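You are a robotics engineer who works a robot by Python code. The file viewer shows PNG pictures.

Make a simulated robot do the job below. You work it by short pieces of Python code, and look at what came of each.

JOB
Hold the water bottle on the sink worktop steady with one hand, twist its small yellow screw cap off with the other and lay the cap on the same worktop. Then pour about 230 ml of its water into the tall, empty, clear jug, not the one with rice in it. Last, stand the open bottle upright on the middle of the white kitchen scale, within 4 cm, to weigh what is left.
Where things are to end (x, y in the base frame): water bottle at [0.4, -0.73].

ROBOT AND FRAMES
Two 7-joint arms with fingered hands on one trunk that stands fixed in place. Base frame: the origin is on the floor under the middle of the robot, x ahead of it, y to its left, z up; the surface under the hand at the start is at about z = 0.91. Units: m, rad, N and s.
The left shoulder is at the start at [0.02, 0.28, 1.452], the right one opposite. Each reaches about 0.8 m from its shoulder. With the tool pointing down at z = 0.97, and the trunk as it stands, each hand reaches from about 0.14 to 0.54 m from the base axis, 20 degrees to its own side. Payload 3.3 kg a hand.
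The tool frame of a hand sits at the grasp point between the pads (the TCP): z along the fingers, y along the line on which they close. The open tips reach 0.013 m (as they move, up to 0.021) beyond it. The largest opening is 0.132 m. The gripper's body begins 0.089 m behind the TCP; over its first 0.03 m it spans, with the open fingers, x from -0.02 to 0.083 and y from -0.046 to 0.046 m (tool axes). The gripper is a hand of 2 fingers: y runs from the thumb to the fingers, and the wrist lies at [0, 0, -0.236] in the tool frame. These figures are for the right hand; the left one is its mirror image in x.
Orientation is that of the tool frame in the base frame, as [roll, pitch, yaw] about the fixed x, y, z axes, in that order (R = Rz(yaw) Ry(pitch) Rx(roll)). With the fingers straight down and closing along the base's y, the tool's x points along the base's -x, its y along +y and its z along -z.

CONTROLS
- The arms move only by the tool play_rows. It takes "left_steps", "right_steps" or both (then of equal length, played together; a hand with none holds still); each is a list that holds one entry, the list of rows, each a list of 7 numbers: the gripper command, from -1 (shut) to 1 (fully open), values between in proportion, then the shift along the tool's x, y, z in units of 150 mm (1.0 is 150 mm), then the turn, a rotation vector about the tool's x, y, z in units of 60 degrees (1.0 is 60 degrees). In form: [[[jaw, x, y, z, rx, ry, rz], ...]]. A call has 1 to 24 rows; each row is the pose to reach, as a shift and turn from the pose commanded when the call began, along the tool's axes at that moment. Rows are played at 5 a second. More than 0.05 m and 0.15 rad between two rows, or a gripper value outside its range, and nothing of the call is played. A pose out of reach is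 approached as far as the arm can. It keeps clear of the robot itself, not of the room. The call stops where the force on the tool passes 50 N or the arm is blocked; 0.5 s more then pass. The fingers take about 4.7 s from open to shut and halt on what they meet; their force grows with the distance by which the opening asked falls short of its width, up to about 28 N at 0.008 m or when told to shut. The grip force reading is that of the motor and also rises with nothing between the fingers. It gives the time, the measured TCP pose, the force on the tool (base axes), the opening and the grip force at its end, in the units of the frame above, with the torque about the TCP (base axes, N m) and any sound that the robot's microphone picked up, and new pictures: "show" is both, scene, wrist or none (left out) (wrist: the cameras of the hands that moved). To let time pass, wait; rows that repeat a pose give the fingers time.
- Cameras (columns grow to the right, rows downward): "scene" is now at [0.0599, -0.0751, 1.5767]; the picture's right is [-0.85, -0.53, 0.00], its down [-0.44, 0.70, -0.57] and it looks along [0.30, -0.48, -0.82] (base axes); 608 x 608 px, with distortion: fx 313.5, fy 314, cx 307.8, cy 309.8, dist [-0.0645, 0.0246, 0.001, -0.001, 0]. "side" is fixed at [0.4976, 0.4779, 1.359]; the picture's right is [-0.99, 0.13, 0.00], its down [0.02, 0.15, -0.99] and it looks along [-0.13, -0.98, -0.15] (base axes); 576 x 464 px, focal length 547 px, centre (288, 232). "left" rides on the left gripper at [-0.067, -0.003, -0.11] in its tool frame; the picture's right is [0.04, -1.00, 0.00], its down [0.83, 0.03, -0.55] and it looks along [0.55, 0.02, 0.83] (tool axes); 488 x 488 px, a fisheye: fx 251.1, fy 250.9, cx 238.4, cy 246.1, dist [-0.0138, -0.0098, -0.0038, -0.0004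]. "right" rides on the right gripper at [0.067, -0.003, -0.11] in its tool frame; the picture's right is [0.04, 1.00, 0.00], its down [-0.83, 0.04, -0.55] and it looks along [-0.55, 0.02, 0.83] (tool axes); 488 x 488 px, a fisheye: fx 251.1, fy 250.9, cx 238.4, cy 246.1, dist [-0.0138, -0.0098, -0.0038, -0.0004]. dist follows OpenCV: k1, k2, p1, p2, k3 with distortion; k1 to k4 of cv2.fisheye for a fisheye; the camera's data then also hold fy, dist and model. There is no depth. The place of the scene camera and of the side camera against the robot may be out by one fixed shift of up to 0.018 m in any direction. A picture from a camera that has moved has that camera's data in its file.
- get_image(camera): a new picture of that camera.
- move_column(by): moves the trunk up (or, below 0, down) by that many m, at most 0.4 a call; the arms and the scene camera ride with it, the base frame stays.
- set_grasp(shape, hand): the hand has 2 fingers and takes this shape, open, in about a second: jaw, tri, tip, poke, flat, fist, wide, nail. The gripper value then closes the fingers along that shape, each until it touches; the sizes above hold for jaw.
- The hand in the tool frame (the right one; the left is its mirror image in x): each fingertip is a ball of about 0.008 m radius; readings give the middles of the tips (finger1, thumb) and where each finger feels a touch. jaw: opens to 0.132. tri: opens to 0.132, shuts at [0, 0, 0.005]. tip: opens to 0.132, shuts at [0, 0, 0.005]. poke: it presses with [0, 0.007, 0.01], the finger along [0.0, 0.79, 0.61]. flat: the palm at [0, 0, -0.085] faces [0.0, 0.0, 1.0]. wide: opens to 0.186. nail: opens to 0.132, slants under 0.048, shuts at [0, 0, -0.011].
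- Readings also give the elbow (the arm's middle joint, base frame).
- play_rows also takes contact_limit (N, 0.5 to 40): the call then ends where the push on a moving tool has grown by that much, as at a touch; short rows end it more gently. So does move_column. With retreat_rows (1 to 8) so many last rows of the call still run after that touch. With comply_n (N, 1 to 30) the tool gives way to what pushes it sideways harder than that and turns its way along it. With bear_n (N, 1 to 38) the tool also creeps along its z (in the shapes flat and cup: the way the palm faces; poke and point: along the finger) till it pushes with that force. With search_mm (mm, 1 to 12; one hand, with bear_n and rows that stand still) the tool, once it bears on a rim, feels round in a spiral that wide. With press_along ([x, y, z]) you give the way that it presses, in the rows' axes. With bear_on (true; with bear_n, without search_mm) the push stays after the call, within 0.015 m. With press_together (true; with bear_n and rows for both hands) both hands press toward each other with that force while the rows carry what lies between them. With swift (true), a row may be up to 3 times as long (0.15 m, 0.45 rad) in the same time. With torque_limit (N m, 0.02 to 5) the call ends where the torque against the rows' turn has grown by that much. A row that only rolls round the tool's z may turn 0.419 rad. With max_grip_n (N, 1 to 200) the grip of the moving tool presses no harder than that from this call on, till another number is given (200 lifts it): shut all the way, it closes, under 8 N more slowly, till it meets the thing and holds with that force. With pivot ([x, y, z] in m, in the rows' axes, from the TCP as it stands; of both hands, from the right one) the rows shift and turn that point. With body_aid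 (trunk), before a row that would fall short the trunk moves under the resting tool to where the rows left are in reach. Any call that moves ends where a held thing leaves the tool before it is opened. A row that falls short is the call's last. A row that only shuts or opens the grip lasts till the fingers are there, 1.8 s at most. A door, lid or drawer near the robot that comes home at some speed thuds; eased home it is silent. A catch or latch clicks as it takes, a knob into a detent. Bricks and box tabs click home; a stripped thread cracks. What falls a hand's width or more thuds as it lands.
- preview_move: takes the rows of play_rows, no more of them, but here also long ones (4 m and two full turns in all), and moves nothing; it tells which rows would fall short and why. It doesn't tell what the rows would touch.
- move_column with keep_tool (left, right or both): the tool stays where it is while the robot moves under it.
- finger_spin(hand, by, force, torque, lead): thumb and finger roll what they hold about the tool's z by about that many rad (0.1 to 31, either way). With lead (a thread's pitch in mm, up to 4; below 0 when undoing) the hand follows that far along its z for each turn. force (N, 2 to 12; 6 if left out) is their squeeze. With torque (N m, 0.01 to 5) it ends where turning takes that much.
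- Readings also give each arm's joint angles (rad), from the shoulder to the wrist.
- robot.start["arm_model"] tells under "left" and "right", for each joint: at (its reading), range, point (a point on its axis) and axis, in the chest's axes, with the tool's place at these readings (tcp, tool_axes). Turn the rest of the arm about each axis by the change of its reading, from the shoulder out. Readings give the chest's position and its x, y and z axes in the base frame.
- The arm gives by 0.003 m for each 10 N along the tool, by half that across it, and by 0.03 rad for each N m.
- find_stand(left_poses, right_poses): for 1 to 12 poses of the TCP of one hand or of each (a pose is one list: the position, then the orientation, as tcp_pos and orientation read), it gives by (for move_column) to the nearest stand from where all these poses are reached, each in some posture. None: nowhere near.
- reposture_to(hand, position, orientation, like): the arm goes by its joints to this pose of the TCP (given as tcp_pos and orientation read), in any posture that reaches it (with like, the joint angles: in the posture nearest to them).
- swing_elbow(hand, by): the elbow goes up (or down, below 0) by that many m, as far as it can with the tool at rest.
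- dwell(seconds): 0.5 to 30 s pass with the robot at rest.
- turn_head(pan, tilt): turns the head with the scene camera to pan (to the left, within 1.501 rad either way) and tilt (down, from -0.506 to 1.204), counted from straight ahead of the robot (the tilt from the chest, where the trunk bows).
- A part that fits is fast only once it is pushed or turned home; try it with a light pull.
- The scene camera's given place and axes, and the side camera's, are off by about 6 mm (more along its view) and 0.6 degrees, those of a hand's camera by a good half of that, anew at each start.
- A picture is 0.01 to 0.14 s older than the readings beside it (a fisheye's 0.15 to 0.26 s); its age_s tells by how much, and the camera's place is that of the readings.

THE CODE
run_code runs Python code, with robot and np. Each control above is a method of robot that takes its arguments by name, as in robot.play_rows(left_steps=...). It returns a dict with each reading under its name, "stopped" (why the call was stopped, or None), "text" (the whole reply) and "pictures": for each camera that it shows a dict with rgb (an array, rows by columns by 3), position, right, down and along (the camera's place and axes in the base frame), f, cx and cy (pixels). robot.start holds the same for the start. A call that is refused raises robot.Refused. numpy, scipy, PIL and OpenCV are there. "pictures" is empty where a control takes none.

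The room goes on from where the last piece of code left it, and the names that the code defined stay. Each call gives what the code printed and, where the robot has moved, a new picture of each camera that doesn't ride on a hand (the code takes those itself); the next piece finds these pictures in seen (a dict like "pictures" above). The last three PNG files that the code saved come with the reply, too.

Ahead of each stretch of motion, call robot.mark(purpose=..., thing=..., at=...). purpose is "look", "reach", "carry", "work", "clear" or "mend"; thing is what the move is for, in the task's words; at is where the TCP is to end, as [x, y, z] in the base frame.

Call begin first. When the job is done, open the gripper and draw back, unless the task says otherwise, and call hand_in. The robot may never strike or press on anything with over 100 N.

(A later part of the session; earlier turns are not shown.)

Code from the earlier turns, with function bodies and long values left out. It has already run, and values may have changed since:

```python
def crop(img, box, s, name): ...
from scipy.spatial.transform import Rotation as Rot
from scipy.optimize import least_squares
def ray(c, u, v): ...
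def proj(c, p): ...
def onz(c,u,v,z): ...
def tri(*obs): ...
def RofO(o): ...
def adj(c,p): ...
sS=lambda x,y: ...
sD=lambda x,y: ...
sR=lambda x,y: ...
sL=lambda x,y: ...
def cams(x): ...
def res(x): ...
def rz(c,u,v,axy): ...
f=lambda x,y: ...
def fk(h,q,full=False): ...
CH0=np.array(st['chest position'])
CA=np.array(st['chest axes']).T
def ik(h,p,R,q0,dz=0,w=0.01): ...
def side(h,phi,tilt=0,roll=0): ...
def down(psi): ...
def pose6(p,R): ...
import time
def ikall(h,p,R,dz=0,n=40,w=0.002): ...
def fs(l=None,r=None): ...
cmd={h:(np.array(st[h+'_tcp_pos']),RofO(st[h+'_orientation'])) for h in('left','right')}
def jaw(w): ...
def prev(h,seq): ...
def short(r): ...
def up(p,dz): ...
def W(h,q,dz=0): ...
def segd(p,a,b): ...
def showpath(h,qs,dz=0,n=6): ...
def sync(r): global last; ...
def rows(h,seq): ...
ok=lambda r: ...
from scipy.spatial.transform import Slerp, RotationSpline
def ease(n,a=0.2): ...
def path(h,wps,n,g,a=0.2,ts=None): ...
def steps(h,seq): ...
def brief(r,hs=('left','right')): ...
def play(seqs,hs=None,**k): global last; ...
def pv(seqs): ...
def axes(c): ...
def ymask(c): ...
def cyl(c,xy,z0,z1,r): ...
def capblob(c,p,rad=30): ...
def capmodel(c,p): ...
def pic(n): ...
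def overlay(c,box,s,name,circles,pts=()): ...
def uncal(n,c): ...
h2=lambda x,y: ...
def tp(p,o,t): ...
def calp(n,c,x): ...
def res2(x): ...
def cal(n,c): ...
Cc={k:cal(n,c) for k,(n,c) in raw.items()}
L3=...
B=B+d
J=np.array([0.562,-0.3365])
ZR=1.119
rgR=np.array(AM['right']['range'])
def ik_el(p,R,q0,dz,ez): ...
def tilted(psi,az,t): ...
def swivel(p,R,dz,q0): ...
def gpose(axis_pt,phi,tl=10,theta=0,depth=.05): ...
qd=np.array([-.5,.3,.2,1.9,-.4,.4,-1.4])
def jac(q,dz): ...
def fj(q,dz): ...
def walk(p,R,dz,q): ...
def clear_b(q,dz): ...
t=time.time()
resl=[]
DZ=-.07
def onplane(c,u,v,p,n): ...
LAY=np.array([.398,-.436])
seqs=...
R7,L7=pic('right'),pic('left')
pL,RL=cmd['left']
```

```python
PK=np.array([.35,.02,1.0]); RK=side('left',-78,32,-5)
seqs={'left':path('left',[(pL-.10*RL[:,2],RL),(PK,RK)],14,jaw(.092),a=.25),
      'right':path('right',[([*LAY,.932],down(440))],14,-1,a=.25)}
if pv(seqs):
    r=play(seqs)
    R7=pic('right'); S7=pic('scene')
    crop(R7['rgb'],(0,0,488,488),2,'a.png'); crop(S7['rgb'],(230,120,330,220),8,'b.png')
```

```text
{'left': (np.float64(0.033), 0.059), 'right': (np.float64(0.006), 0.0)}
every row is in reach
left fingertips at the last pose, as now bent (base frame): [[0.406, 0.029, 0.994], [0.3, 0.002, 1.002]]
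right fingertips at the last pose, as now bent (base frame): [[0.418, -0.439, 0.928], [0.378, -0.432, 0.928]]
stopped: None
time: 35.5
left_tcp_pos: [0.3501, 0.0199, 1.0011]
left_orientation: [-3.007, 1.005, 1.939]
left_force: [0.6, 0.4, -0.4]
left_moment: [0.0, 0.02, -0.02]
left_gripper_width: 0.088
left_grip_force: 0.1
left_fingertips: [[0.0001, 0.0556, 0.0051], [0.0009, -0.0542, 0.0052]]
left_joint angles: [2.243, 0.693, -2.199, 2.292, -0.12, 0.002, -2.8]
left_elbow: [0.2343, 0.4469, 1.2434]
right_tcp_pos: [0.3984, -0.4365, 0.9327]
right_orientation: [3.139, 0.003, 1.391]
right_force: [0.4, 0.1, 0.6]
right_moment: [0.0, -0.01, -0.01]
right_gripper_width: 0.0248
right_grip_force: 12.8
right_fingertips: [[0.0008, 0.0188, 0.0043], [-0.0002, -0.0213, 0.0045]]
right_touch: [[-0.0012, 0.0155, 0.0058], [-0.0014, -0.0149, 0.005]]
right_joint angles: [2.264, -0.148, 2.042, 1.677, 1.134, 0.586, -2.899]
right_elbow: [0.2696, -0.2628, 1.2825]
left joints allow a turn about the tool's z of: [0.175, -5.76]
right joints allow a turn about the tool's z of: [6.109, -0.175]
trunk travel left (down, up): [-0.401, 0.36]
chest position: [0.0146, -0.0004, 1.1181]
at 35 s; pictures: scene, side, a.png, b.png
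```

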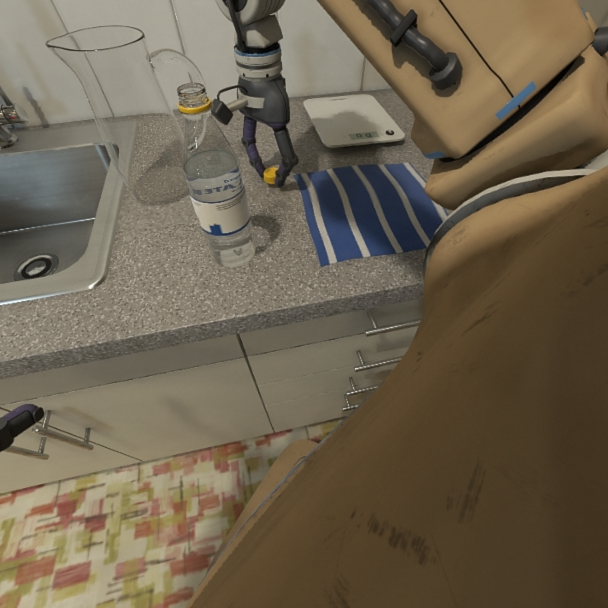

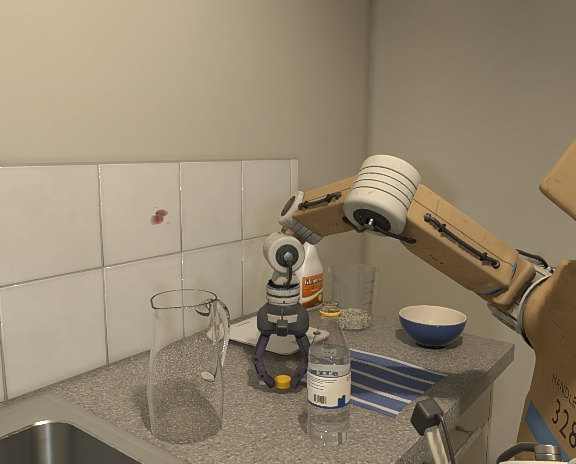

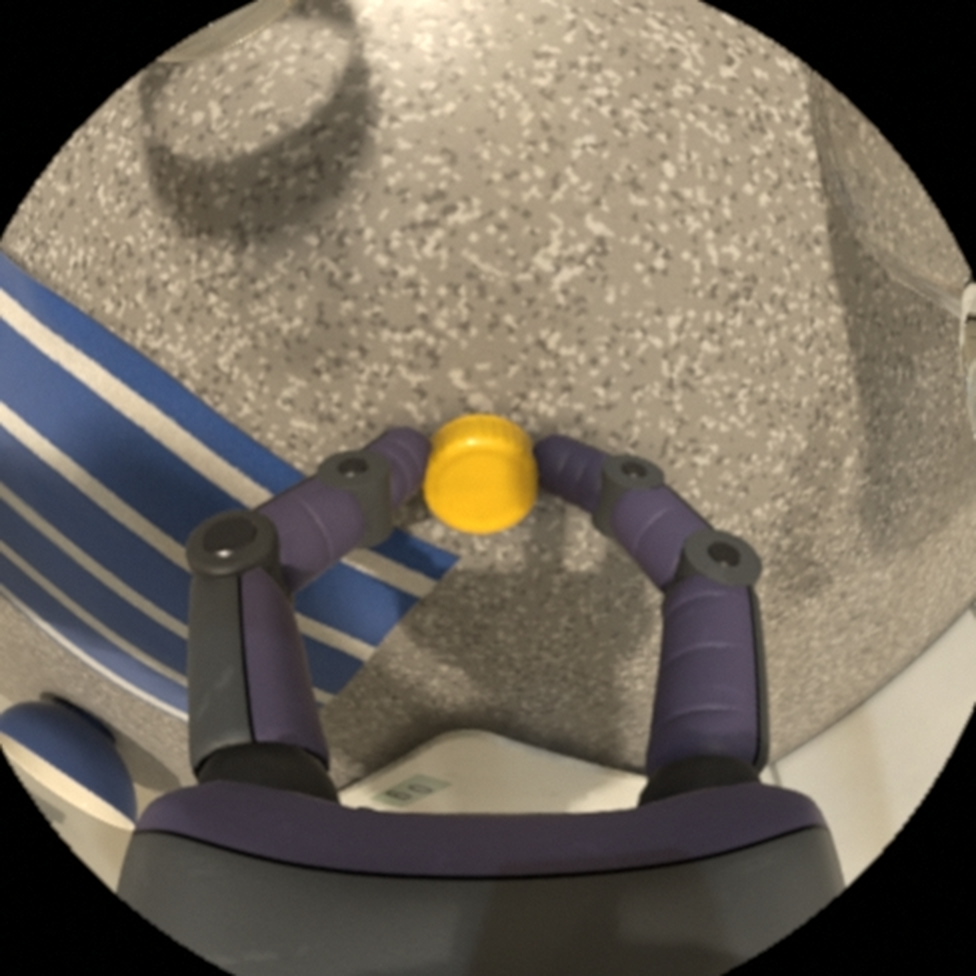

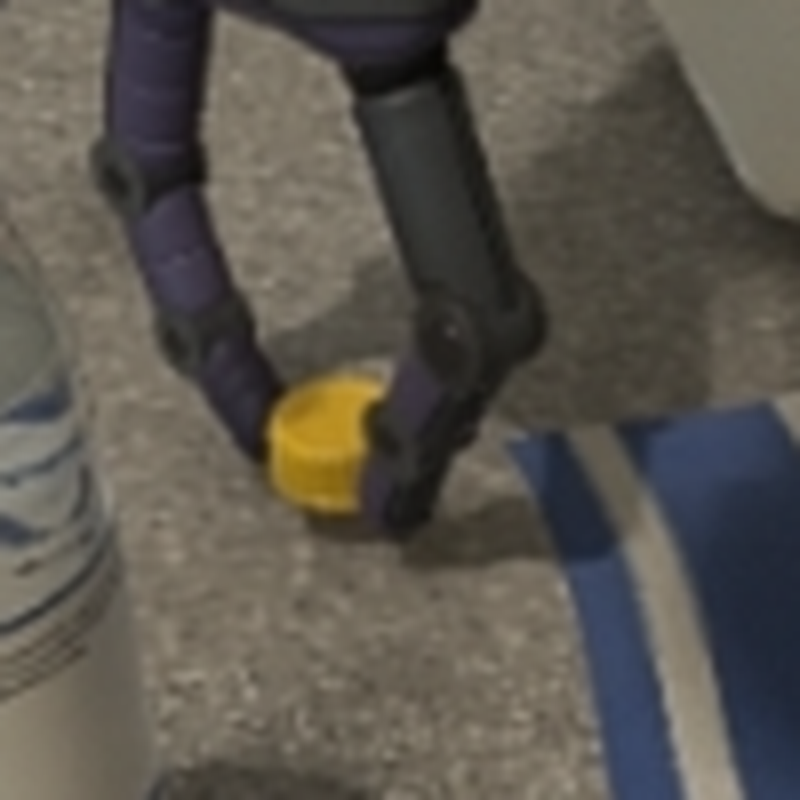

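```python
pR,RR=cmd['right']
r=play({'right':[(-1,pR-[0,0,z],RR) for z in (.003,.006,.008,.010,.012,.014)]},contact_limit=2.5)
S7=pic('scene'); crop(S7['rgb'],(230,120,330,220),8,'b.png')
```

```text
** resync right
stopped: stopped in row 6 (right hand): the force on the tool changed by as much as was asked; the commanded pose now lies on the row's line, as far along as the tool got
time: 37.1
right_tcp_pos: [0.3974, -0.4346, 0.9244]
right_orientation: [3.139, 0.003, 1.391]
right_force: [-0.2, -0.7, 0.4]
right_moment: [-0.03, -0.01, 0.04]
right_gripper_width: 0.0251
right_grip_force: 18.4
right_fingertips: [[0.0008, 0.0188, 0.0043], [-0.0001, -0.0192, 0.0039]]
right_touch: [[-0.0009, 0.0147, 0.0047], [-0.0011, -0.014, 0.004]]
right_joint angles: [2.243, -0.152, 2.044, 1.686, 1.129, 0.56, -2.906]
right_elbow: [0.2766, -0.2618, 1.2793]
right joints allow a turn about the tool's z of: [6.109, -0.175]
trunk travel left (down, up): [-0.401, 0.36]
chest position: [0.0145, -0.0003, 1.1181]
stopped in row 6 (right hand): the force on the tool changed by as much as was asked; the commanded pose now lies on the row's line, as far along as the tool got
at 37 s; pictures: scene, side, b.png
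```

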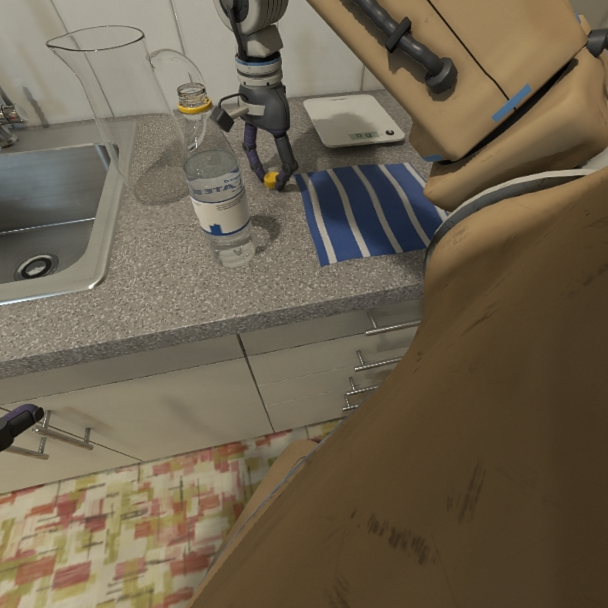

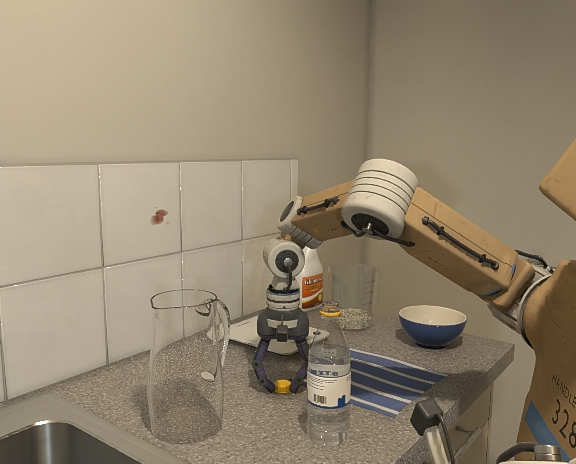

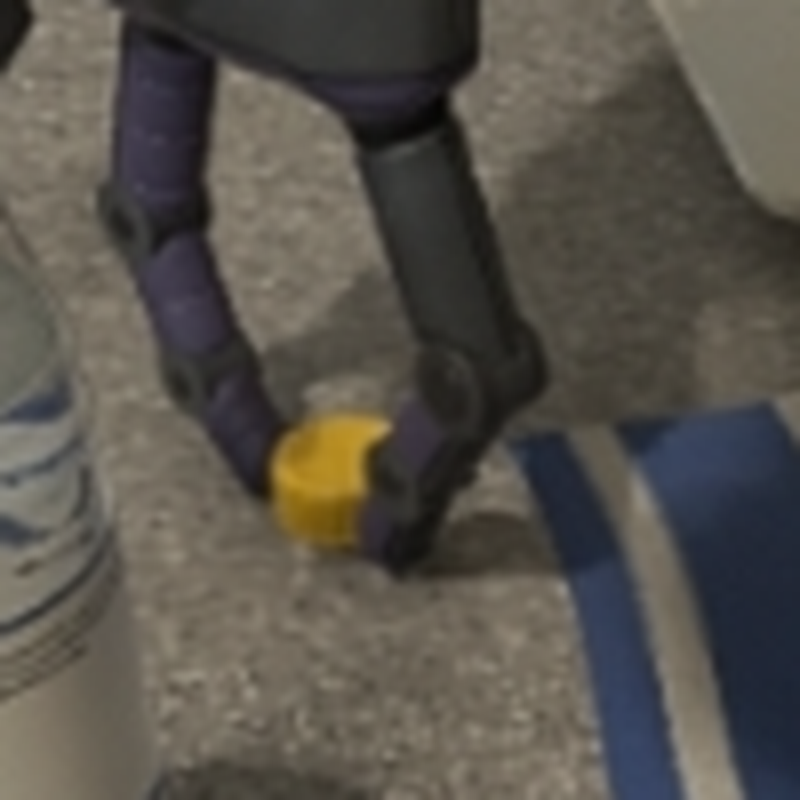

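```python
pR,RR=cmd['right']
SW=np.array([.41,-.62,.995]); RS=tilted(405,-25,50)
pre=[(jaw(.05),pR+[0,0,z],RR) for z in (0,0,.001,.002)]
save=cmd['right']; cmd['right']=(pre[-1][1],RR)
mv=path('right',[(pR+[0,-.004,.035],RR),(SW,RS)],12,jaw(.05),a=.25,ts=[0,.25,1])
cmd['right']=save
seqs={'right':pre+mv}
good=pv(seqs)
print(short(prev('right',seqs['right']+[(0,SW-[0,0,.13],RS),(0,SW-[0,0,.27],RS)])))
if good:
    robot.mark(purpose='clear',thing='yellow screw cap',at=[float(v) for v in SW])
    r=play(seqs)
```

```text
{'right': (np.float64(0.036), 0.155)}
every row is in reach
right fingertips at the last pose, as now bent (base frame): [[0.423, -0.634, 1.006], [0.406, -0.611, 0.977]]
every row is in reach
Traceback (most recent call last):
  File "code40", line 13, in <module>
    r=play(seqs)
  File "code19", line 29, in play
    r=robot.play_rows(**{h+'_steps':[rows(h,s)] for h,s in seqs.items()},**k); last=r
Refused: row 9 steps farther than a row can; nothing moved
at 37 s; pictures: scene, side
```

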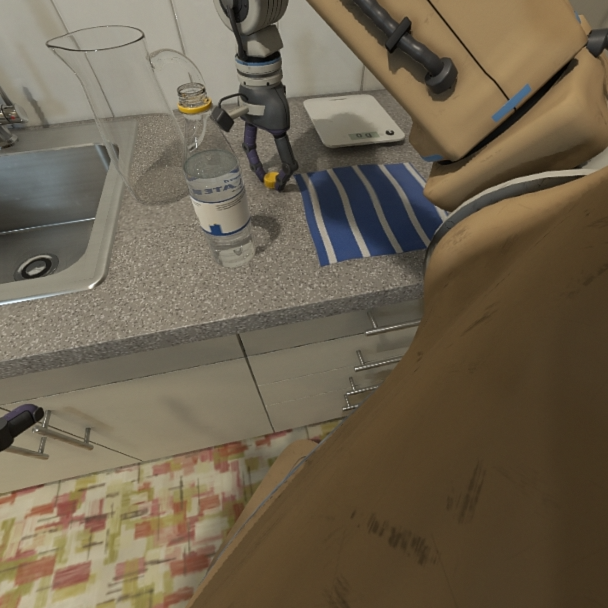

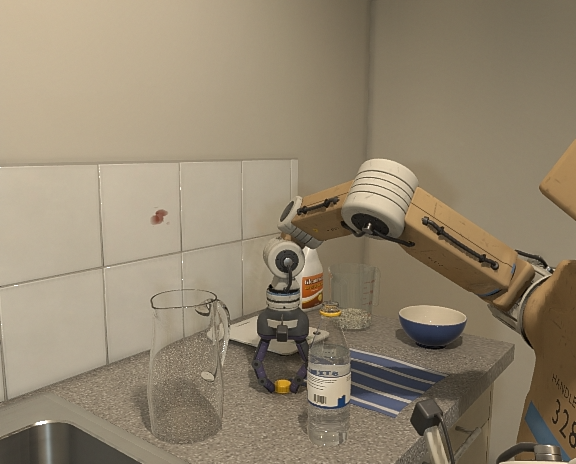

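```python
def setchest(r=None,pos=None,pitch=None):
    global CH0,CA
    if r is not None: CH0=np.array(r['chest position']); CA=np.array(r['chest axes']).T
    else: CH0=np.array(pos); CA=Rot.from_rotvec([0,pitch,0]).as_matrix()
setchest(last)
q=np.array(last['right_joint angles']); print(fj(q,0)[0],last['right_tcp_pos'],clear_b(q,0))
def ik_q3(p,R,q0,q3):
    def r(q):
        a,b,_,_=fj(q,0); return np.r_[(a-p)*10,Rot.from_matrix(b@R.T).as_rotvec()*2,.05*(q[2]-q3)]
    lo,hi=rgR[:,0].copy(),rgR[:,1].copy(); lo[6]-=3; hi[6]+=3
    return least_squares(r,np.clip(q0,lo+1e-3,hi-1e-3),bounds=(lo,hi)).x
for q3 in (2.3,2.0,1.8):
    qq=q.copy()
    for g,p,R in mv[3::2]:
        qq=ik_q3(p,R,qq,q3); print(q3,qq.round(2),fj(qq,0)[2][3].round(2),round(clear_b(qq,0),3))
```

```text
[ 0.3938 -0.4336  0.9263] [0.3974, -0.4346, 0.9244] 0.14530828523938827
2.3 [ 2.49 -0.05  2.3   1.71  0.78  0.74 -3.02] [ 0.23 -0.28  1.33] 0.168
2.3 [ 2.65 -0.03  2.3   1.95  0.61  0.44 -3.09] [ 0.2  -0.29  1.36] 0.178
2.3 [ 2.78  0.12  2.3   2.07  0.46  0.15 -3.16] [ 0.16 -0.33  1.37] 0.217
2.3 [ 2.89  0.38  2.3   2.06  0.34 -0.12 -3.24] [ 0.13 -0.41  1.36] 0.267
2.3 [ 2.94  0.5   2.3   2.03  0.3  -0.2  -3.28] [ 0.11 -0.44  1.35] 0.286
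2.0 [ 2.31 -0.14  2.    1.64  1.19  0.62 -2.86] [ 0.26 -0.26  1.29] 0.168
2.0 [ 2.44 -0.16  2.    1.92  1.01  0.37 -2.98] [ 0.24 -0.26  1.32] 0.178
2.0 [ 2.53 -0.04  2.    2.05  0.89  0.09 -3.06] [ 0.22 -0.29  1.34] 0.217
2.0 [ 2.56  0.17  2.    2.04  0.84 -0.18 -3.1 ] [ 0.21 -0.35  1.34] 0.25
2.0 [ 2.56  0.26  2.    2.    0.84 -0.28 -3.1 ] [ 0.2  -0.38  1.33] 0.253
1.8 [ 2.18 -0.17  1.8   1.59  1.42  0.51 -2.77] [ 0.28 -0.26  1.27] 0.149
1.8 [ 2.29 -0.2   1.8   1.89  1.24  0.3  -2.92] [ 0.26 -0.25  1.29] 0.178
1.8 [ 2.36 -0.09  1.8   2.03  1.14  0.03 -3.  ] [ 0.25 -0.28  1.31] 0.201
1.8 [ 2.36  0.1   1.8   2.02  1.12 -0.25 -3.03] [ 0.25 -0.33  1.31] 0.207
1.8 [ 2.33  0.18  1.8   1.98  1.13 -0.36 -3.01] [ 0.25 -0.36  1.3 ] 0.207
at 37 s; pictures: none, as the robot has not moved
```

```python
RS=tilted(392,-25,50)
save=cmd['right']; cmd['right']=(pre[-1][1],RR)
mv=path('right',[(pR+[0,-.004,.035],RR),(SW,RS)],14,jaw(.05),a=.22,ts=[0,.2,1])
cmd['right']=save
seqs={'right':pre+mv}
if pv(seqs):
    robot.mark(purpose='clear',thing='yellow screw cap',at=[float(v) for v in SW])
    r=play(seqs)
```

```text
{'right': (np.float64(0.03), 0.136)}
every row is in reach
right fingertips at the last pose, as now bent (base frame): [[0.42, -0.637, 1.004], [0.409, -0.608, 0.979]]
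stopped: None
time: 43.1
right_tcp_pos: [0.4109, -0.6217, 0.9934]
right_orientation: [2.362, -0.43, 0.743]
right_force: [0.7, 0.1, -1.3]
right_moment: [0.0, 0.02, 0.0]
right_gripper_width: 0.0498
right_grip_force: 0.0
right_fingertips: [[-0.0004, 0.033, 0.0046], [0.0001, -0.0337, 0.0045]]
right_joint angles: [2.443, 0.216, 1.887, 2.002, 1.009, -0.316, -2.841]
right_elbow: [0.2274, -0.3686, 1.3165]
right joints allow a turn about the tool's z of: [5.934, -0.175]
trunk travel left (down, up): [-0.401, 0.36]
chest position: [0.0141, -0.0018, 1.1201]
at 43 s; pictures: scene, side
```

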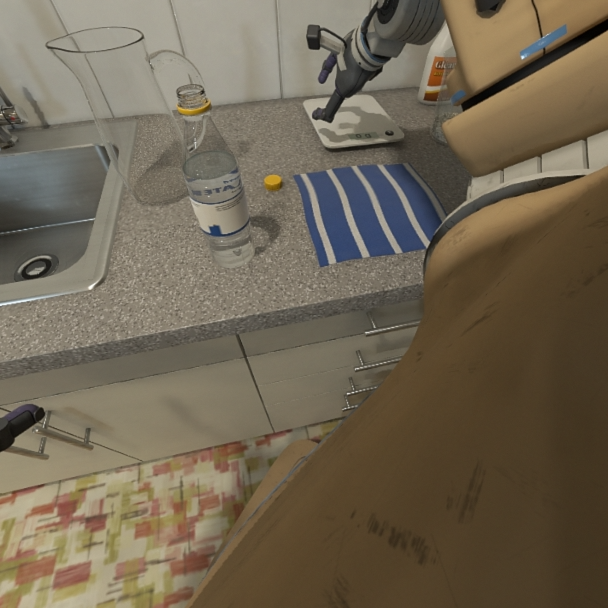

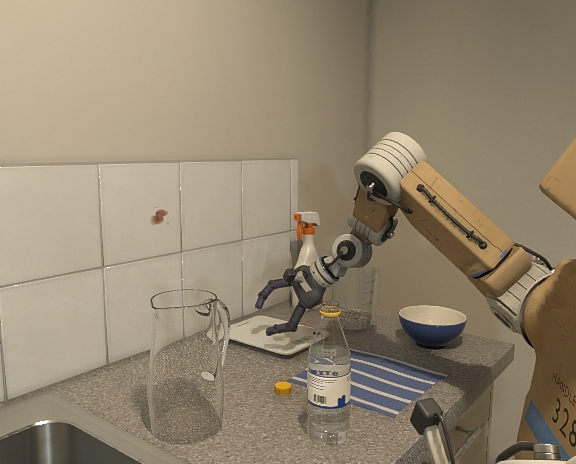

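```python
a=np.radians(25+90)
print(fs(r=[gpose([*B,1.007],20)]),fs(r=[gpose([*(J+.135*np.array([np.cos(a),np.sin(a)])),1.155],25,10,90)]),fs(r=[gpose([.398,-.726,1.025],-40)]))
for dzz in (.2,.235,.25):
    setchest(pos=[.0045,-.002,1.12+dzz],pitch=.006); print(dzz,*ik('right',*gpose([.398,-.726,1.025],-40),qd,0))
robot.mark(purpose='reach',thing='water bottle',at=[float(v) for v in gpose([*B,1.007],20)[0]])
r=robot.move_column(by=0.24,keep_tool='right'); brief(r); sync(r)
setchest(last); q=np.array(last['right_joint angles']); p,R,_,_=fj(q,0)
Q=walk(p,R,0,q)
for x in Q[::5]: print(x.round(2),fj(x,0)[2][3].round(3),round(clear_b(x,0),3))
print(Q[-1].round(2),fj(Q[-1],0)[2][3].round(3))
```

```text
by: 0.1 by: 0.0 by: 0.0
0.2 [ 0.0226  0.5163  0.5907  1.278  -0.0396 -0.2048 -1.1514] 0.0 0.0 [ 0.0485 -0.4377  1.0766]
0.235 [ 0.0617  0.4978  0.569   1.1302 -0.0197 -0.0765 -1.1865] 0.0 0.0 [ 0.0586 -0.4327  1.1098]
0.25 [ 0.0846  0.4932  0.5603  1.0555 -0.0143 -0.0166 -1.2016] 0.0 0.0 [ 0.0644 -0.4314  1.125 ]
time: 47.4
left_tcp_pos: [0.3521, 0.02, 1.2399]
left_orientation: [-3.009, 1.003, 1.939]
left_force: [-0.2, -0.5, 0.6]
left_moment: [0.02, -0.03, -0.01]
left_gripper_width: 0.088
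left_grip_force: 0.2
left_fingertips: [[0.0001, 0.0556, 0.0051], [0.0009, -0.0542, 0.0052]]
left_joint angles: [1.648, 0.787, -1.445, 2.243, -0.674, 0.007, -2.885]
left_elbow: [0.2476, 0.4687, 1.3803]
right_tcp_pos: [0.4111, -0.6217, 0.9935]
right_orientation: [2.362, -0.43, 0.741]
right_force: [-1.0, -0.1, 0.8]
right_moment: [-0.02, -0.01, 0.02]
right_gripper_width: 0.0498
right_grip_force: 0.0
right_fingertips: [[-0.0004, 0.033, 0.0046], [0.0001, -0.0337, 0.0045]]
right_joint angles: [1.759, 0.536, 2.464, 1.691, 0.77, -0.796, -2.817]
right_elbow: [0.2613, -0.4431, 1.3856]
trunk travel left (down, up): [-0.641, 0.12]
chest position: [0.0046, -0.0013, 1.3583]
[ 1.76  0.54  2.46  1.69  0.77 -0.8  -2.82] [ 0.261 -0.443  1.382] 0.289
[ 1.58  0.32  2.24  1.68  0.87 -0.93 -2.52] [ 0.289 -0.392  1.343] 0.25
[ 1.39  0.15  2.01  1.67  0.89 -1.07 -2.19] [ 0.297 -0.348  1.294] 0.19
[ 1.2   0.03  1.82  1.69  0.78 -1.19 -1.82] [ 0.288 -0.314  1.248] 0.14
[ 1.05 -0.05  1.69  1.71  0.56 -1.26 -1.43] [ 0.272 -0.291  1.211] 0.114
[ 0.93 -0.1   1.63  1.73  0.27 -1.29 -1.05] [ 0.253 -0.278  1.183] 0.11
[ 0.82 -0.11  1.59  1.74 -0.04 -1.3  -0.68] [ 0.234 -0.274  1.16 ] 0.118
[ 0.72 -0.1   1.55  1.73 -0.35 -1.29 -0.31] [ 0.212 -0.279  1.138] 0.136
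[ 0.59 -0.05  1.48  1.71 -0.63 -1.24  0.07] [ 0.184 -0.293  1.117] 0.165
[ 0.42  0.03  1.33  1.68 -0.82 -1.16  0.45] [ 0.145 -0.316  1.097] 0.208
[ 0.23  0.16  1.12  1.67 -0.89 -1.04  0.81] [ 0.096 -0.351  1.086] 0.262
[ 0.03  0.34  0.89  1.68 -0.85 -0.9   1.14] [ 0.046 -0.396  1.092] 0.289
[-0.15  0.55  0.66  1.7  -0.74 -0.76  1.43] [ 0.007 -0.447  1.12 ] 0.289
[-0.31  0.8   0.45  1.71 -0.57 -0.65  1.71] [-0.015 -0.497  1.167] 0.289
[-0.37  0.91  0.36  1.72 -0.49 -0.62  1.81] [-0.017 -0.515  1.19 ]
at 47 s; pictures: scene, side
```

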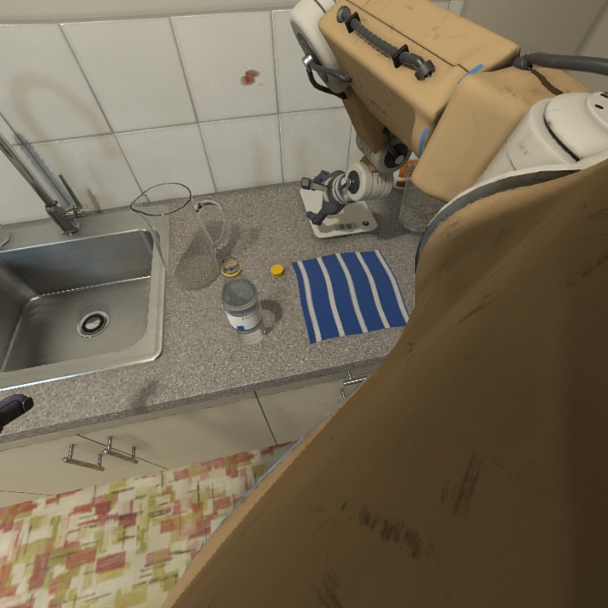

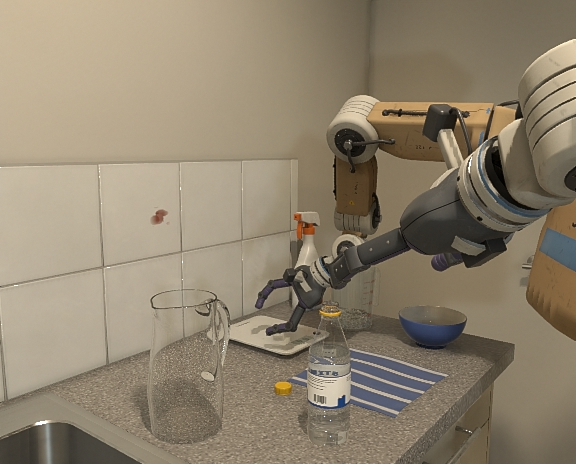

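```python
D8=cal('side',seen['side']); S8=cal('scene',seen['scene'])
_,_,pts,Jm=fj(q,0); ax=Jm[3:,3]; u=np.cross(ax,[0,0,1]); u/=np.linalg.norm(u); A=np.c_[u,np.cross(ax,u),ax]
overlay(D8,(290,70,450,340),4,'a.png',[(pts[3]+s*.05*ax,.044,A) for s in(-1,1)]+[([*B,1.125],.013)],pts)
best=9
for x in Q:
    _,_,pt,Jm=fj(x,0); ax=Jm[3:,3]
    for z,rb in ((1.125,.016),(1.105,.017),(1.05,.032)):
        d=np.array([*B,z])-pt[3]; h=abs(d@ax); rr=np.sqrt(d@d-h*h)
        best=min(best,np.hypot(max(h-.055,0),max(rr-.047,0))-rb)
print('gap',best)
```

```text
gap 0.042495252744732
at 47 s; pictures: a.png
```

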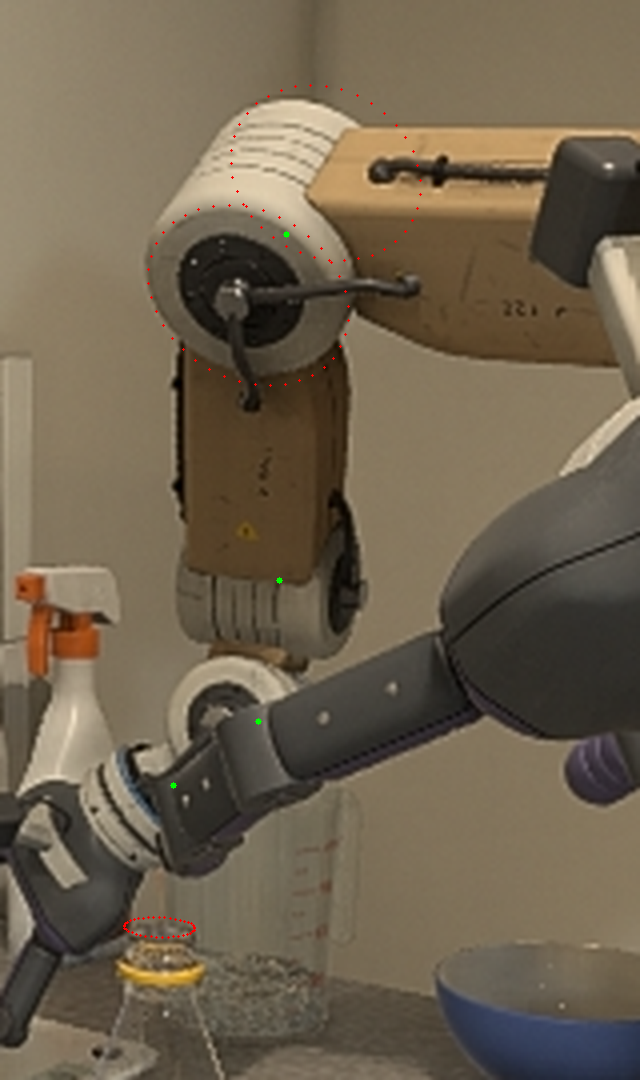

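```python
r=robot.swing_elbow(hand='right',by=-0.30); brief(r,('right',)); sync(r)
```

```text
time: 49.5
right_tcp_pos: [0.4106, -0.62, 0.9953]
right_orientation: [2.363, -0.433, 0.741]
right_force: [-0.1, -0.5, -0.1]
right_moment: [0.0, -0.01, -0.01]
right_gripper_width: 0.0498
right_grip_force: 0.0
right_fingertips: [[-0.0004, 0.033, 0.0046], [0.0001, -0.0337, 0.0045]]
right_joint angles: [0.813, -0.113, 1.578, 1.738, -0.054, -1.302, -0.656]
right_elbow: [0.2313, -0.2744, 1.1564]
right hand out of reach, approached as far as the arm can: row 1
trunk travel left (down, up): [-0.641, 0.12]
chest position: [0.0052, -0.0016, 1.3599]
at 50 s; pictures: scene, side
```

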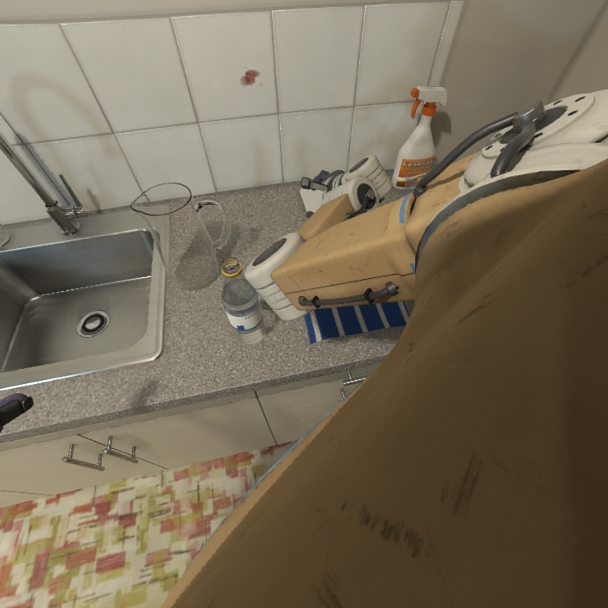

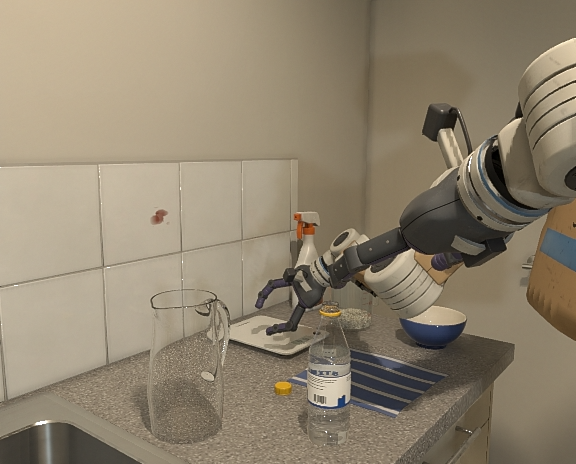

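```python
try:
    r=robot.swing_elbow(hand='right',by=-0.07); brief(r,('right',)); sync(r)
except robot.Refused as e: print(e)
```

```text
time: 51.0
right_tcp_pos: [0.4111, -0.6206, 0.9945]
right_orientation: [2.358, -0.428, 0.738]
right_force: [0.3, -0.3, 0.4]
right_moment: [-0.02, -0.02, 0.01]
right_gripper_width: 0.0498
right_grip_force: 0.0
right_fingertips: [[-0.0004, 0.033, 0.0046], [0.0001, -0.0337, 0.0045]]
right_joint angles: [0.33, 0.082, 1.222, 1.677, -0.843, -1.101, 0.611]
right_elbow: [0.1232, -0.3327, 1.0903]
trunk travel left (down, up): [-0.641, 0.12]
chest position: [0.0047, -0.0005, 1.359]
at 51 s; pictures: scene, side
```

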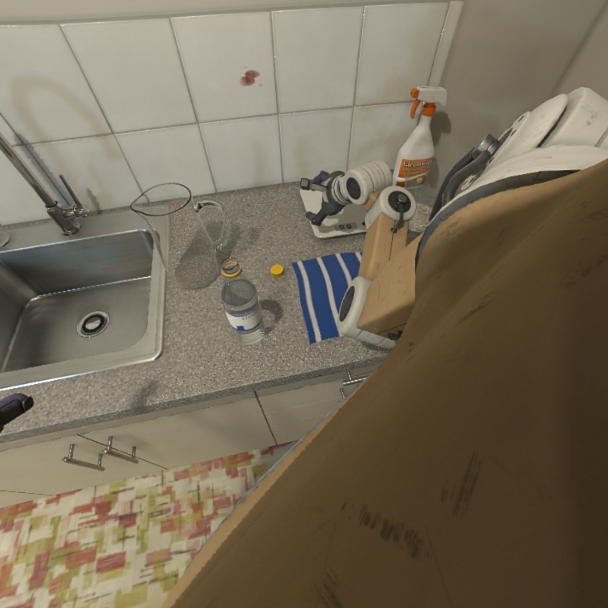

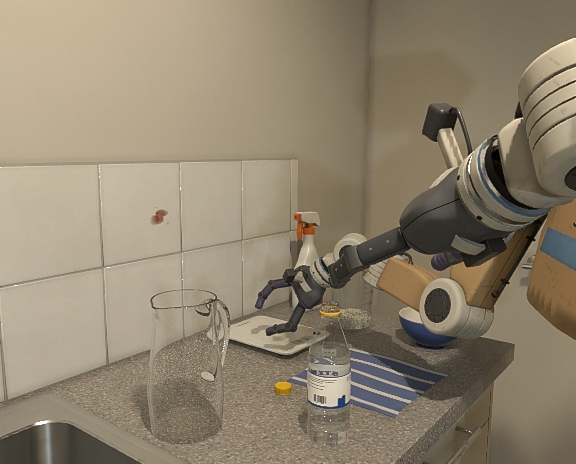

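```python
B0=np.array([0.3222,-0.2762])
f5=lambda x,y:(170+x/5,y/5)
for y,l,r_ in ((230,212,428),(300,190,458),(400,158,502),(500,125,545),(560,105,565),(620,98,573),(690,100,578),(810,113,573),(950,135,562),(1080,160,545),(1200,182,528),(1330,210,505)):
    a,b=rz(Cc['L2'],*f5(l,y),B0),rz(Cc['L2'],*f5(r_,y),B0); print(y,a,b,round((a[0]+b[0])/2,4),round((a[1]+b[1])/2-.91,4))
def fitcirc(c,pts,x0,fix=None):
    def rr(x):
        if fix is not None: x=np.r_[x[:3],fix]
        return [np.linalg.norm(onz(c,*p,x[2])[:2]-x[:2])-x[3] for p in pts]
    return least_squares(rr,x0)
wl=[h2(*p) for p in ((183,345),(230,283),(330,232),(420,211),(520,207),(620,217),(720,255),(793,335),(760,395),(680,425),(580,445),(470,452),(360,447),(260,425),(205,395))]
for z in (1.046,1.048,1.05,1.052):
    Pw=np.array([onz(L3,*p,z)[:2] for p in wl]); s=least_squares(lambda x:np.linalg.norm(Pw-x[:2],axis=1)-x[2],[*B0,.03]); print(z,s.x,np.abs(s.fun).max())
S9,D9,L9=pic('scene'),pic('side'),pic('left')
circ=[([*B,1.125],.0125),([*B,1.109],.0155),([*B,1.05],.030),([*B,1.02],.0325),([*B,.973],.0325),([*J,ZR],.05)]
overlay(S9,(120,170,300,360),5,'a.png',circ); overlay(D9,(140,280,370,460),5,'b.png',circ); overlay(L9,(0,0,488,488),2,'c.png',circ)
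```

```text
230 (0.0119, 1.0983) (0.0136, 1.0971) 0.0128 0.1877
300 (0.0151, 1.0891) (0.0169, 1.0876) 0.016 0.1783
400 (0.0199, 1.0761) (0.0221, 1.0742) 0.021 0.1652
500 (0.0252, 1.0633) (0.0275, 1.0611) 0.0263 0.1522
560 (0.0285, 1.0556) (0.0302, 1.0531) 0.0294 0.1443
620 (0.0303, 1.0476) (0.0315, 1.0449) 0.0309 0.1363
690 (0.0313, 1.0377) (0.0326, 1.035) 0.0319 0.1264
810 (0.0319, 1.0197) (0.0329, 1.0168) 0.0324 0.1083
950 (0.0319, 0.9963) (0.0327, 0.9933) 0.0323 0.0848
1080 (0.0313, 0.9713) (0.0317, 0.9681) 0.0315 0.0597
1200 (0.0311, 0.9445) (0.0306, 0.9408) 0.0308 0.0326
1330 (0.0302, 0.909) (0.0285, 0.9046) 0.0294 -0.0032
1.046 [ 0.3224 -0.2859  0.0351] 0.0009655436342236728
1.048 [ 0.3222 -0.2795  0.0312] 0.0008575305562817728
1.05 [ 0.3221 -0.2731  0.0273] 0.0007495162167269163
1.052 [ 0.3219 -0.2667  0.0233] 0.000641502684121581
at 51 s; pictures: a.png, b.png, c.png
```

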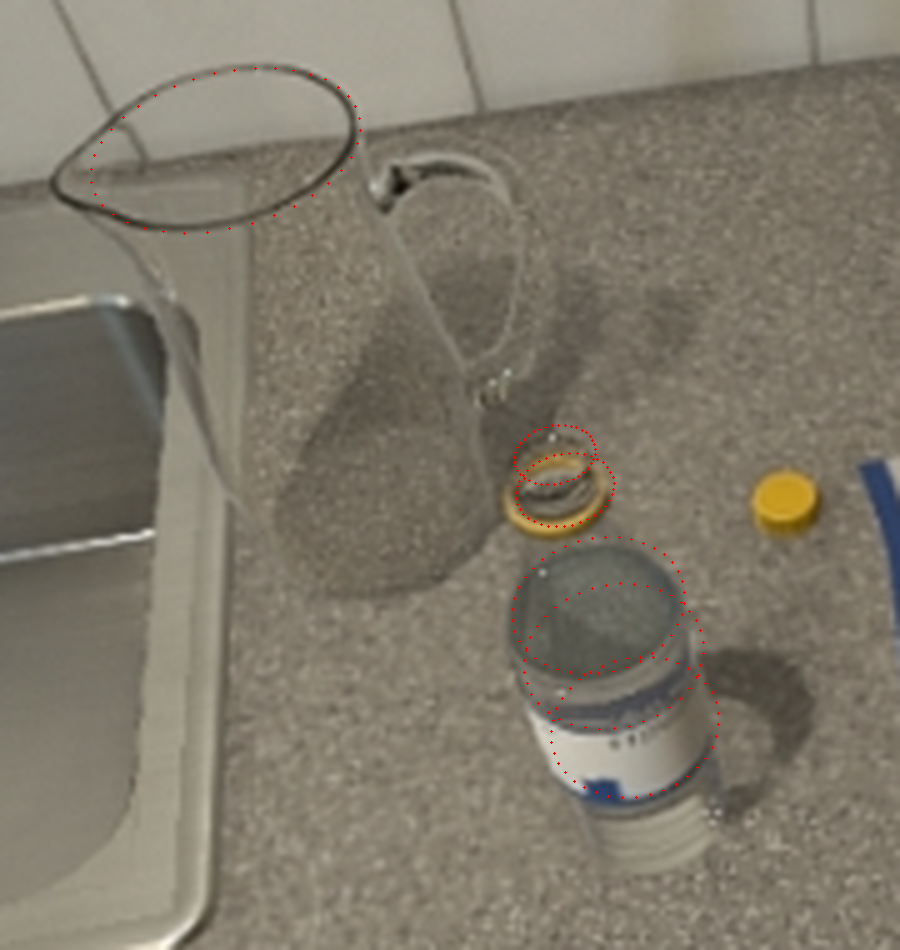

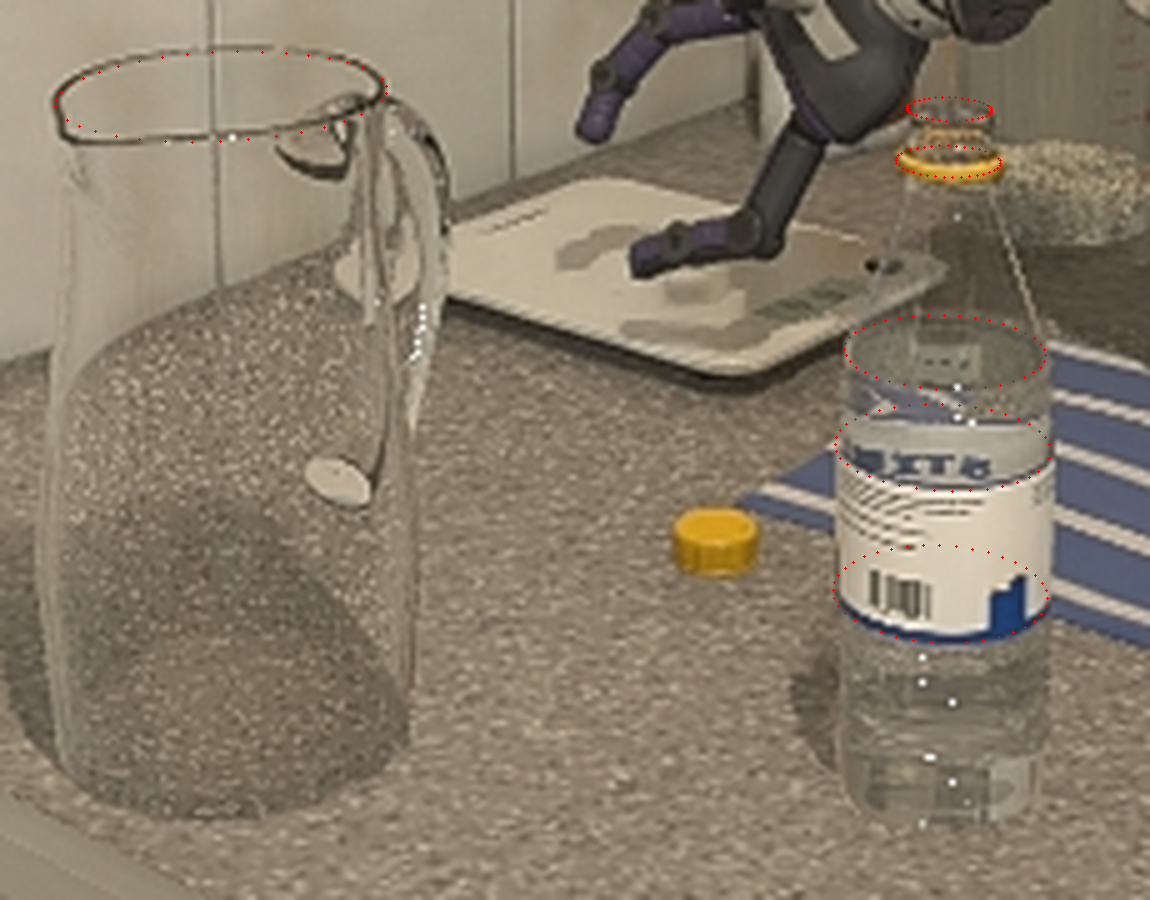

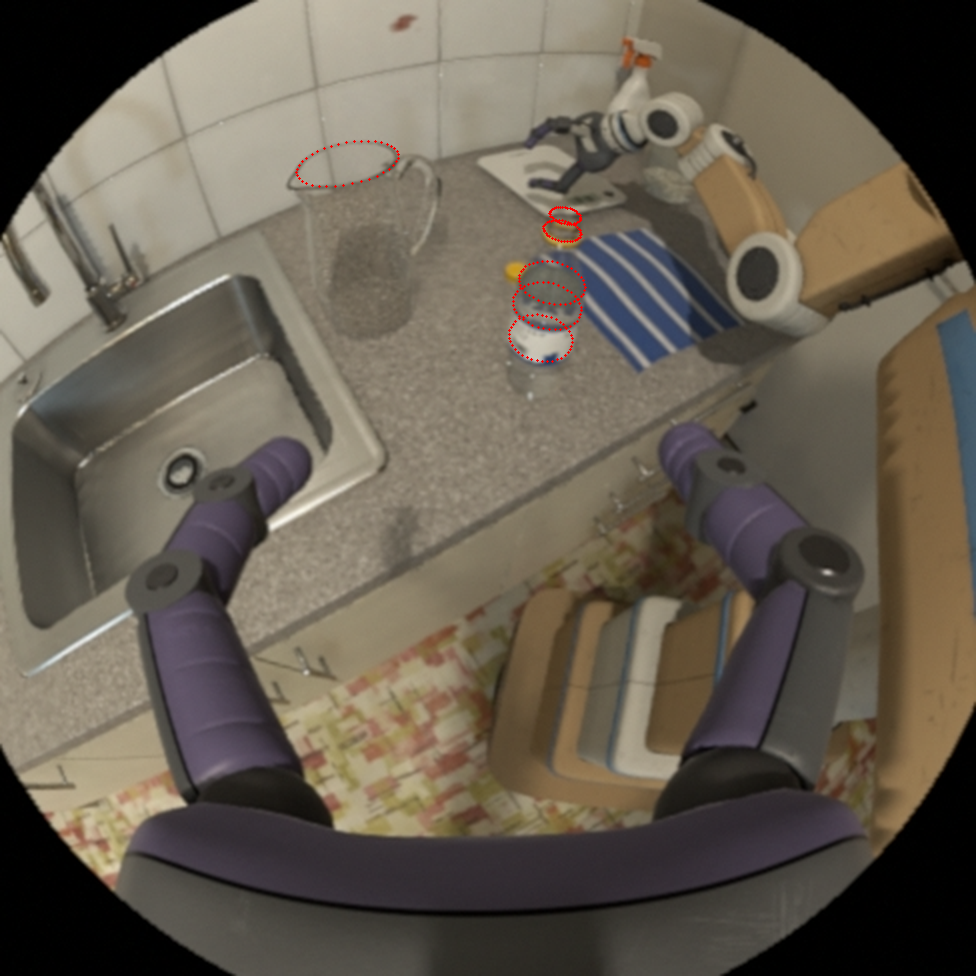

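```python
B=np.array([0.3465,-0.2745]); ZT=.910
PH=np.array([.002,.006,.012,.056,.062,.124,.136,.144,.152,.165,.178,.188,.195,.2145]); PR=np.array([.024,.029,.0305,.0305,.0317,.0316,.0305,.029,.026,.0206,.0156,.0123,.0112,.0112])
hh=np.arange(.002,.2145,.0005)+.00025; rr_=np.interp(hh,PH,PR)
def vol_plane(th,c):  # water below plane: h cos - x sin <= c  (x toward the lip)
    th=np.radians(th); x=np.clip((hh*np.cos(th)-c)/max(np.sin(th),1e-6)/rr_,-1,1)
    return float((rr_**2*(np.arccos(x)-x*np.sqrt(1-x*x))).sum()*.0005*1e6)
def Vret(th,head=0): return vol_plane(th,.2145*np.cos(np.radians(th))-.0112*np.sin(np.radians(th))+head)
V0=vol_plane(0,.1385); print('V0',V0,'brim',vol_plane(0,.3))
for th in range(64,93,2): print(th,round(Vret(th)),round(V0-Vret(th)),round(V0-Vret(th,.002)))
HP=np.array([[0,y*s,z] for s in(-1,1) for y,z in((.055,.005),(.06,-.02),(.063,-.05),(.03,-.09))]+[[.08,y,z] for y in(-.012,.008) for z in(-.115,-.135)]+[[-.035,0,-.11],[0,0,-.236]])
def chk(seq):
    for g,p,R in seq:
        Q=p+HP@R.T
        print(np.round(p,3),'floor',round(Q[:,2].min()-.01-ZT,3),'bottle',round(np.linalg.norm(Q[:,:2]-B,axis=1).min()-.0425,3),'handle',round(np.linalg.norm(Q[:,:2]-[.495,-.419],axis=1).min()-.01,3))
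PHI=38; TL=12; HG=.094
pG,RG=gpose([*B,ZT+HG],PHI,TL,0,.048)
pre_=pG-.105*RG[:,2]
Rm=Slerp([0,1],Rot.from_matrix([cmd['right'][1],RG]))(.75).as_matrix()
seqs={'right':path('right',[([.305,-.40,1.03],Rm),(pre_,RG)],21,jaw(.095),a=.18,ts=[0,.75,1])}
pv(seqs); chk(seqs['right'])
def pourpose(th,zl=1.15,back=.018,phi=PHI):
    a=np.radians(phi-90); e=np.array([np.cos(a),np.sin(a),0]); t=np.radians(th)
    u=e*np.sin(t)+np.array([0,0,np.cos(t)]); w=e*np.cos(t)-np.array([0,0,np.sin(t)])
    lip=np.array([*J,zl])-back*e
    return gpose(lip-.0112*w-(.2145-HG)*u,phi,TL,th,.048)
ch=seqs['right'][2::3]+[(0,pG,RG),(0,*pourpose(30,1.17,.06)),(0,*pourpose(65)),(0,*pourpose(90)),(0,*pourpose(30,1.17,.06)),(0,*gpose([.39,-.33,1.07],15,TL)),(0,*gpose([.37,-.5,1.07],-15,TL)),(0,*gpose([.398,-.726,1.06],-40,TL)),(0,*gpose([.398,-.726,1.02],-40,TL))]
print(prev('right',ch)['text'])
```

```text
V0 411.01776803276806 brim 497.69836262600114
64 481 -70 -75
66 476 -65 -71
68 469 -58 -65
70 460 -49 -57
72 448 -37 -47
74 433 -22 -33
76 413 -2 -16
78 387 24 8
80 352 59 40
82 310 101 80
84 265 146 125
86 219 192 171
88 173 238 217
90 129 283 262
92 87 324 305
{'right': (np.float64(0.021), 0.16)}
every row is in reach
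right fingertips at the last pose, as now bent (base frame): [[0.285, -0.281, 1.015], [0.326, -0.334, 1.015]]
[ 0.409 -0.619  0.995] floor 0.036 bottle 0.2 handle 0.146
[ 0.404 -0.613  0.998] floor 0.037 bottle 0.19 handle 0.148
[ 0.395 -0.603  1.002] floor 0.038 bottle 0.175 handle 0.154
[ 0.383 -0.59   1.008] floor 0.04 bottle 0.16 handle 0.165
[ 0.371 -0.574  1.013] floor 0.042 bottle 0.149 handle 0.181
[ 0.36  -0.558  1.017] floor 0.044 bottle 0.143 handle 0.178
[ 0.35  -0.542  1.02 ] floor 0.047 bottle 0.139 handle 0.167
[ 0.34  -0.525  1.023] floor 0.049 bottle 0.138 handle 0.159
[ 0.332 -0.507  1.025] floor 0.053 bottle 0.141 handle 0.154
[ 0.324 -0.49   1.027] floor 0.056 bottle 0.146 handle 0.155
[ 0.318 -0.472  1.028] floor 0.059 bottle 0.127 handle 0.159
[ 0.313 -0.453  1.029] floor 0.061 bottle 0.104 handle 0.167
[ 0.309 -0.434  1.03 ] floor 0.053 bottle 0.083 handle 0.175
[ 0.306 -0.415  1.03 ] floor 0.047 bottle 0.064 handle 0.169
[ 0.305 -0.396  1.03 ] floor 0.044 bottle 0.048 handle 0.163
[ 0.304 -0.376  1.028] floor 0.041 bottle 0.035 handle 0.157
[ 0.303 -0.355  1.025] floor 0.039 bottle 0.028 handle 0.154
[ 0.303 -0.335  1.021] floor 0.039 bottle 0.027 handle 0.154
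[ 0.303 -0.321  1.018] floor 0.04 bottle 0.029 handle 0.157
[ 0.303 -0.312  1.016] floor 0.041 bottle 0.031 handle 0.159
[ 0.303 -0.309  1.016] floor 0.042 bottle 0.032 handle 0.16
every row is in reach
right fingertips at the last pose, as now bent (base frame): [[0.46, -0.736, 1.009], [0.418, -0.788, 1.009]]
at 51 s; pictures: scene, side
```

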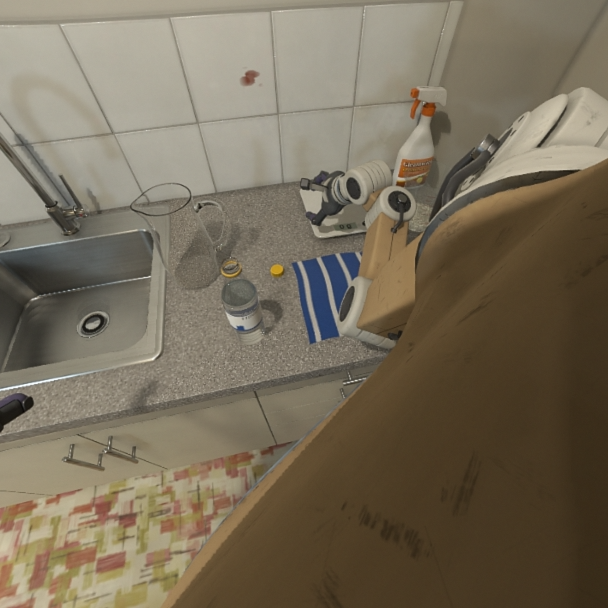

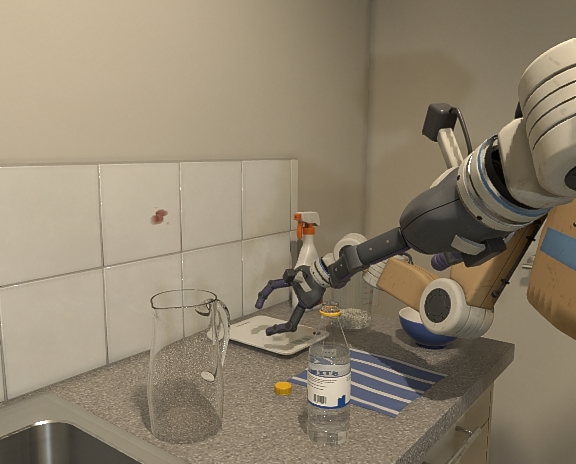

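```python
seqs={'right':path('right',[([.305,-.40,1.03],Rm),(pre_,RG)],23,jaw(.095),a=.16,ts=[0,.75,1])}
if pv(seqs):
    robot.mark(purpose='reach',thing='water bottle',at=[float(v) for v in pG])
    r=play(seqs)
    R10,L10=pic('right'),pic('left')
    circ=[([*B,1.1245],.0125),([*B,1.109],.0155),([*B,1.0485],.030),([*B,1.02],.0325),([*B,.972],.0325),([*J,ZR],.05)]
    overlay(R10,(0,0,488,488),2,'a.png',circ); overlay(L10,(200,60,440,260),4,'b.png',circ)
```

```text
{'right': (np.float64(0.019), 0.142)}
every row is in reach
right fingertips at the last pose, as now bent (base frame): [[0.285, -0.281, 1.015], [0.326, -0.334, 1.015]]
stopped: None
time: 56.5
right_tcp_pos: [0.3012, -0.3111, 1.0164]
right_orientation: [3.131, 1.364, -2.49]
right_force: [-0.4, 0.7, 0.1]
right_moment: [0.01, 0.01, 0.01]
right_gripper_width: 0.0945
right_grip_force: 0.0
right_fingertips: [[0.0004, 0.0556, 0.0059], [0.0001, -0.0556, 0.0057]]
right_joint angles: [-0.531, 0.272, 0.703, 1.911, -1.192, 0.269, -1.326]
right_elbow: [-0.1017, -0.3772, 1.1125]
right joints allow a turn about the tool's z of: [4.363, -1.745]
trunk travel left (down, up): [-0.641, 0.12]
chest position: [0.0026, -0.0006, 1.3591]
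at 57 s; pictures: scene, side, a.png, b.png
```

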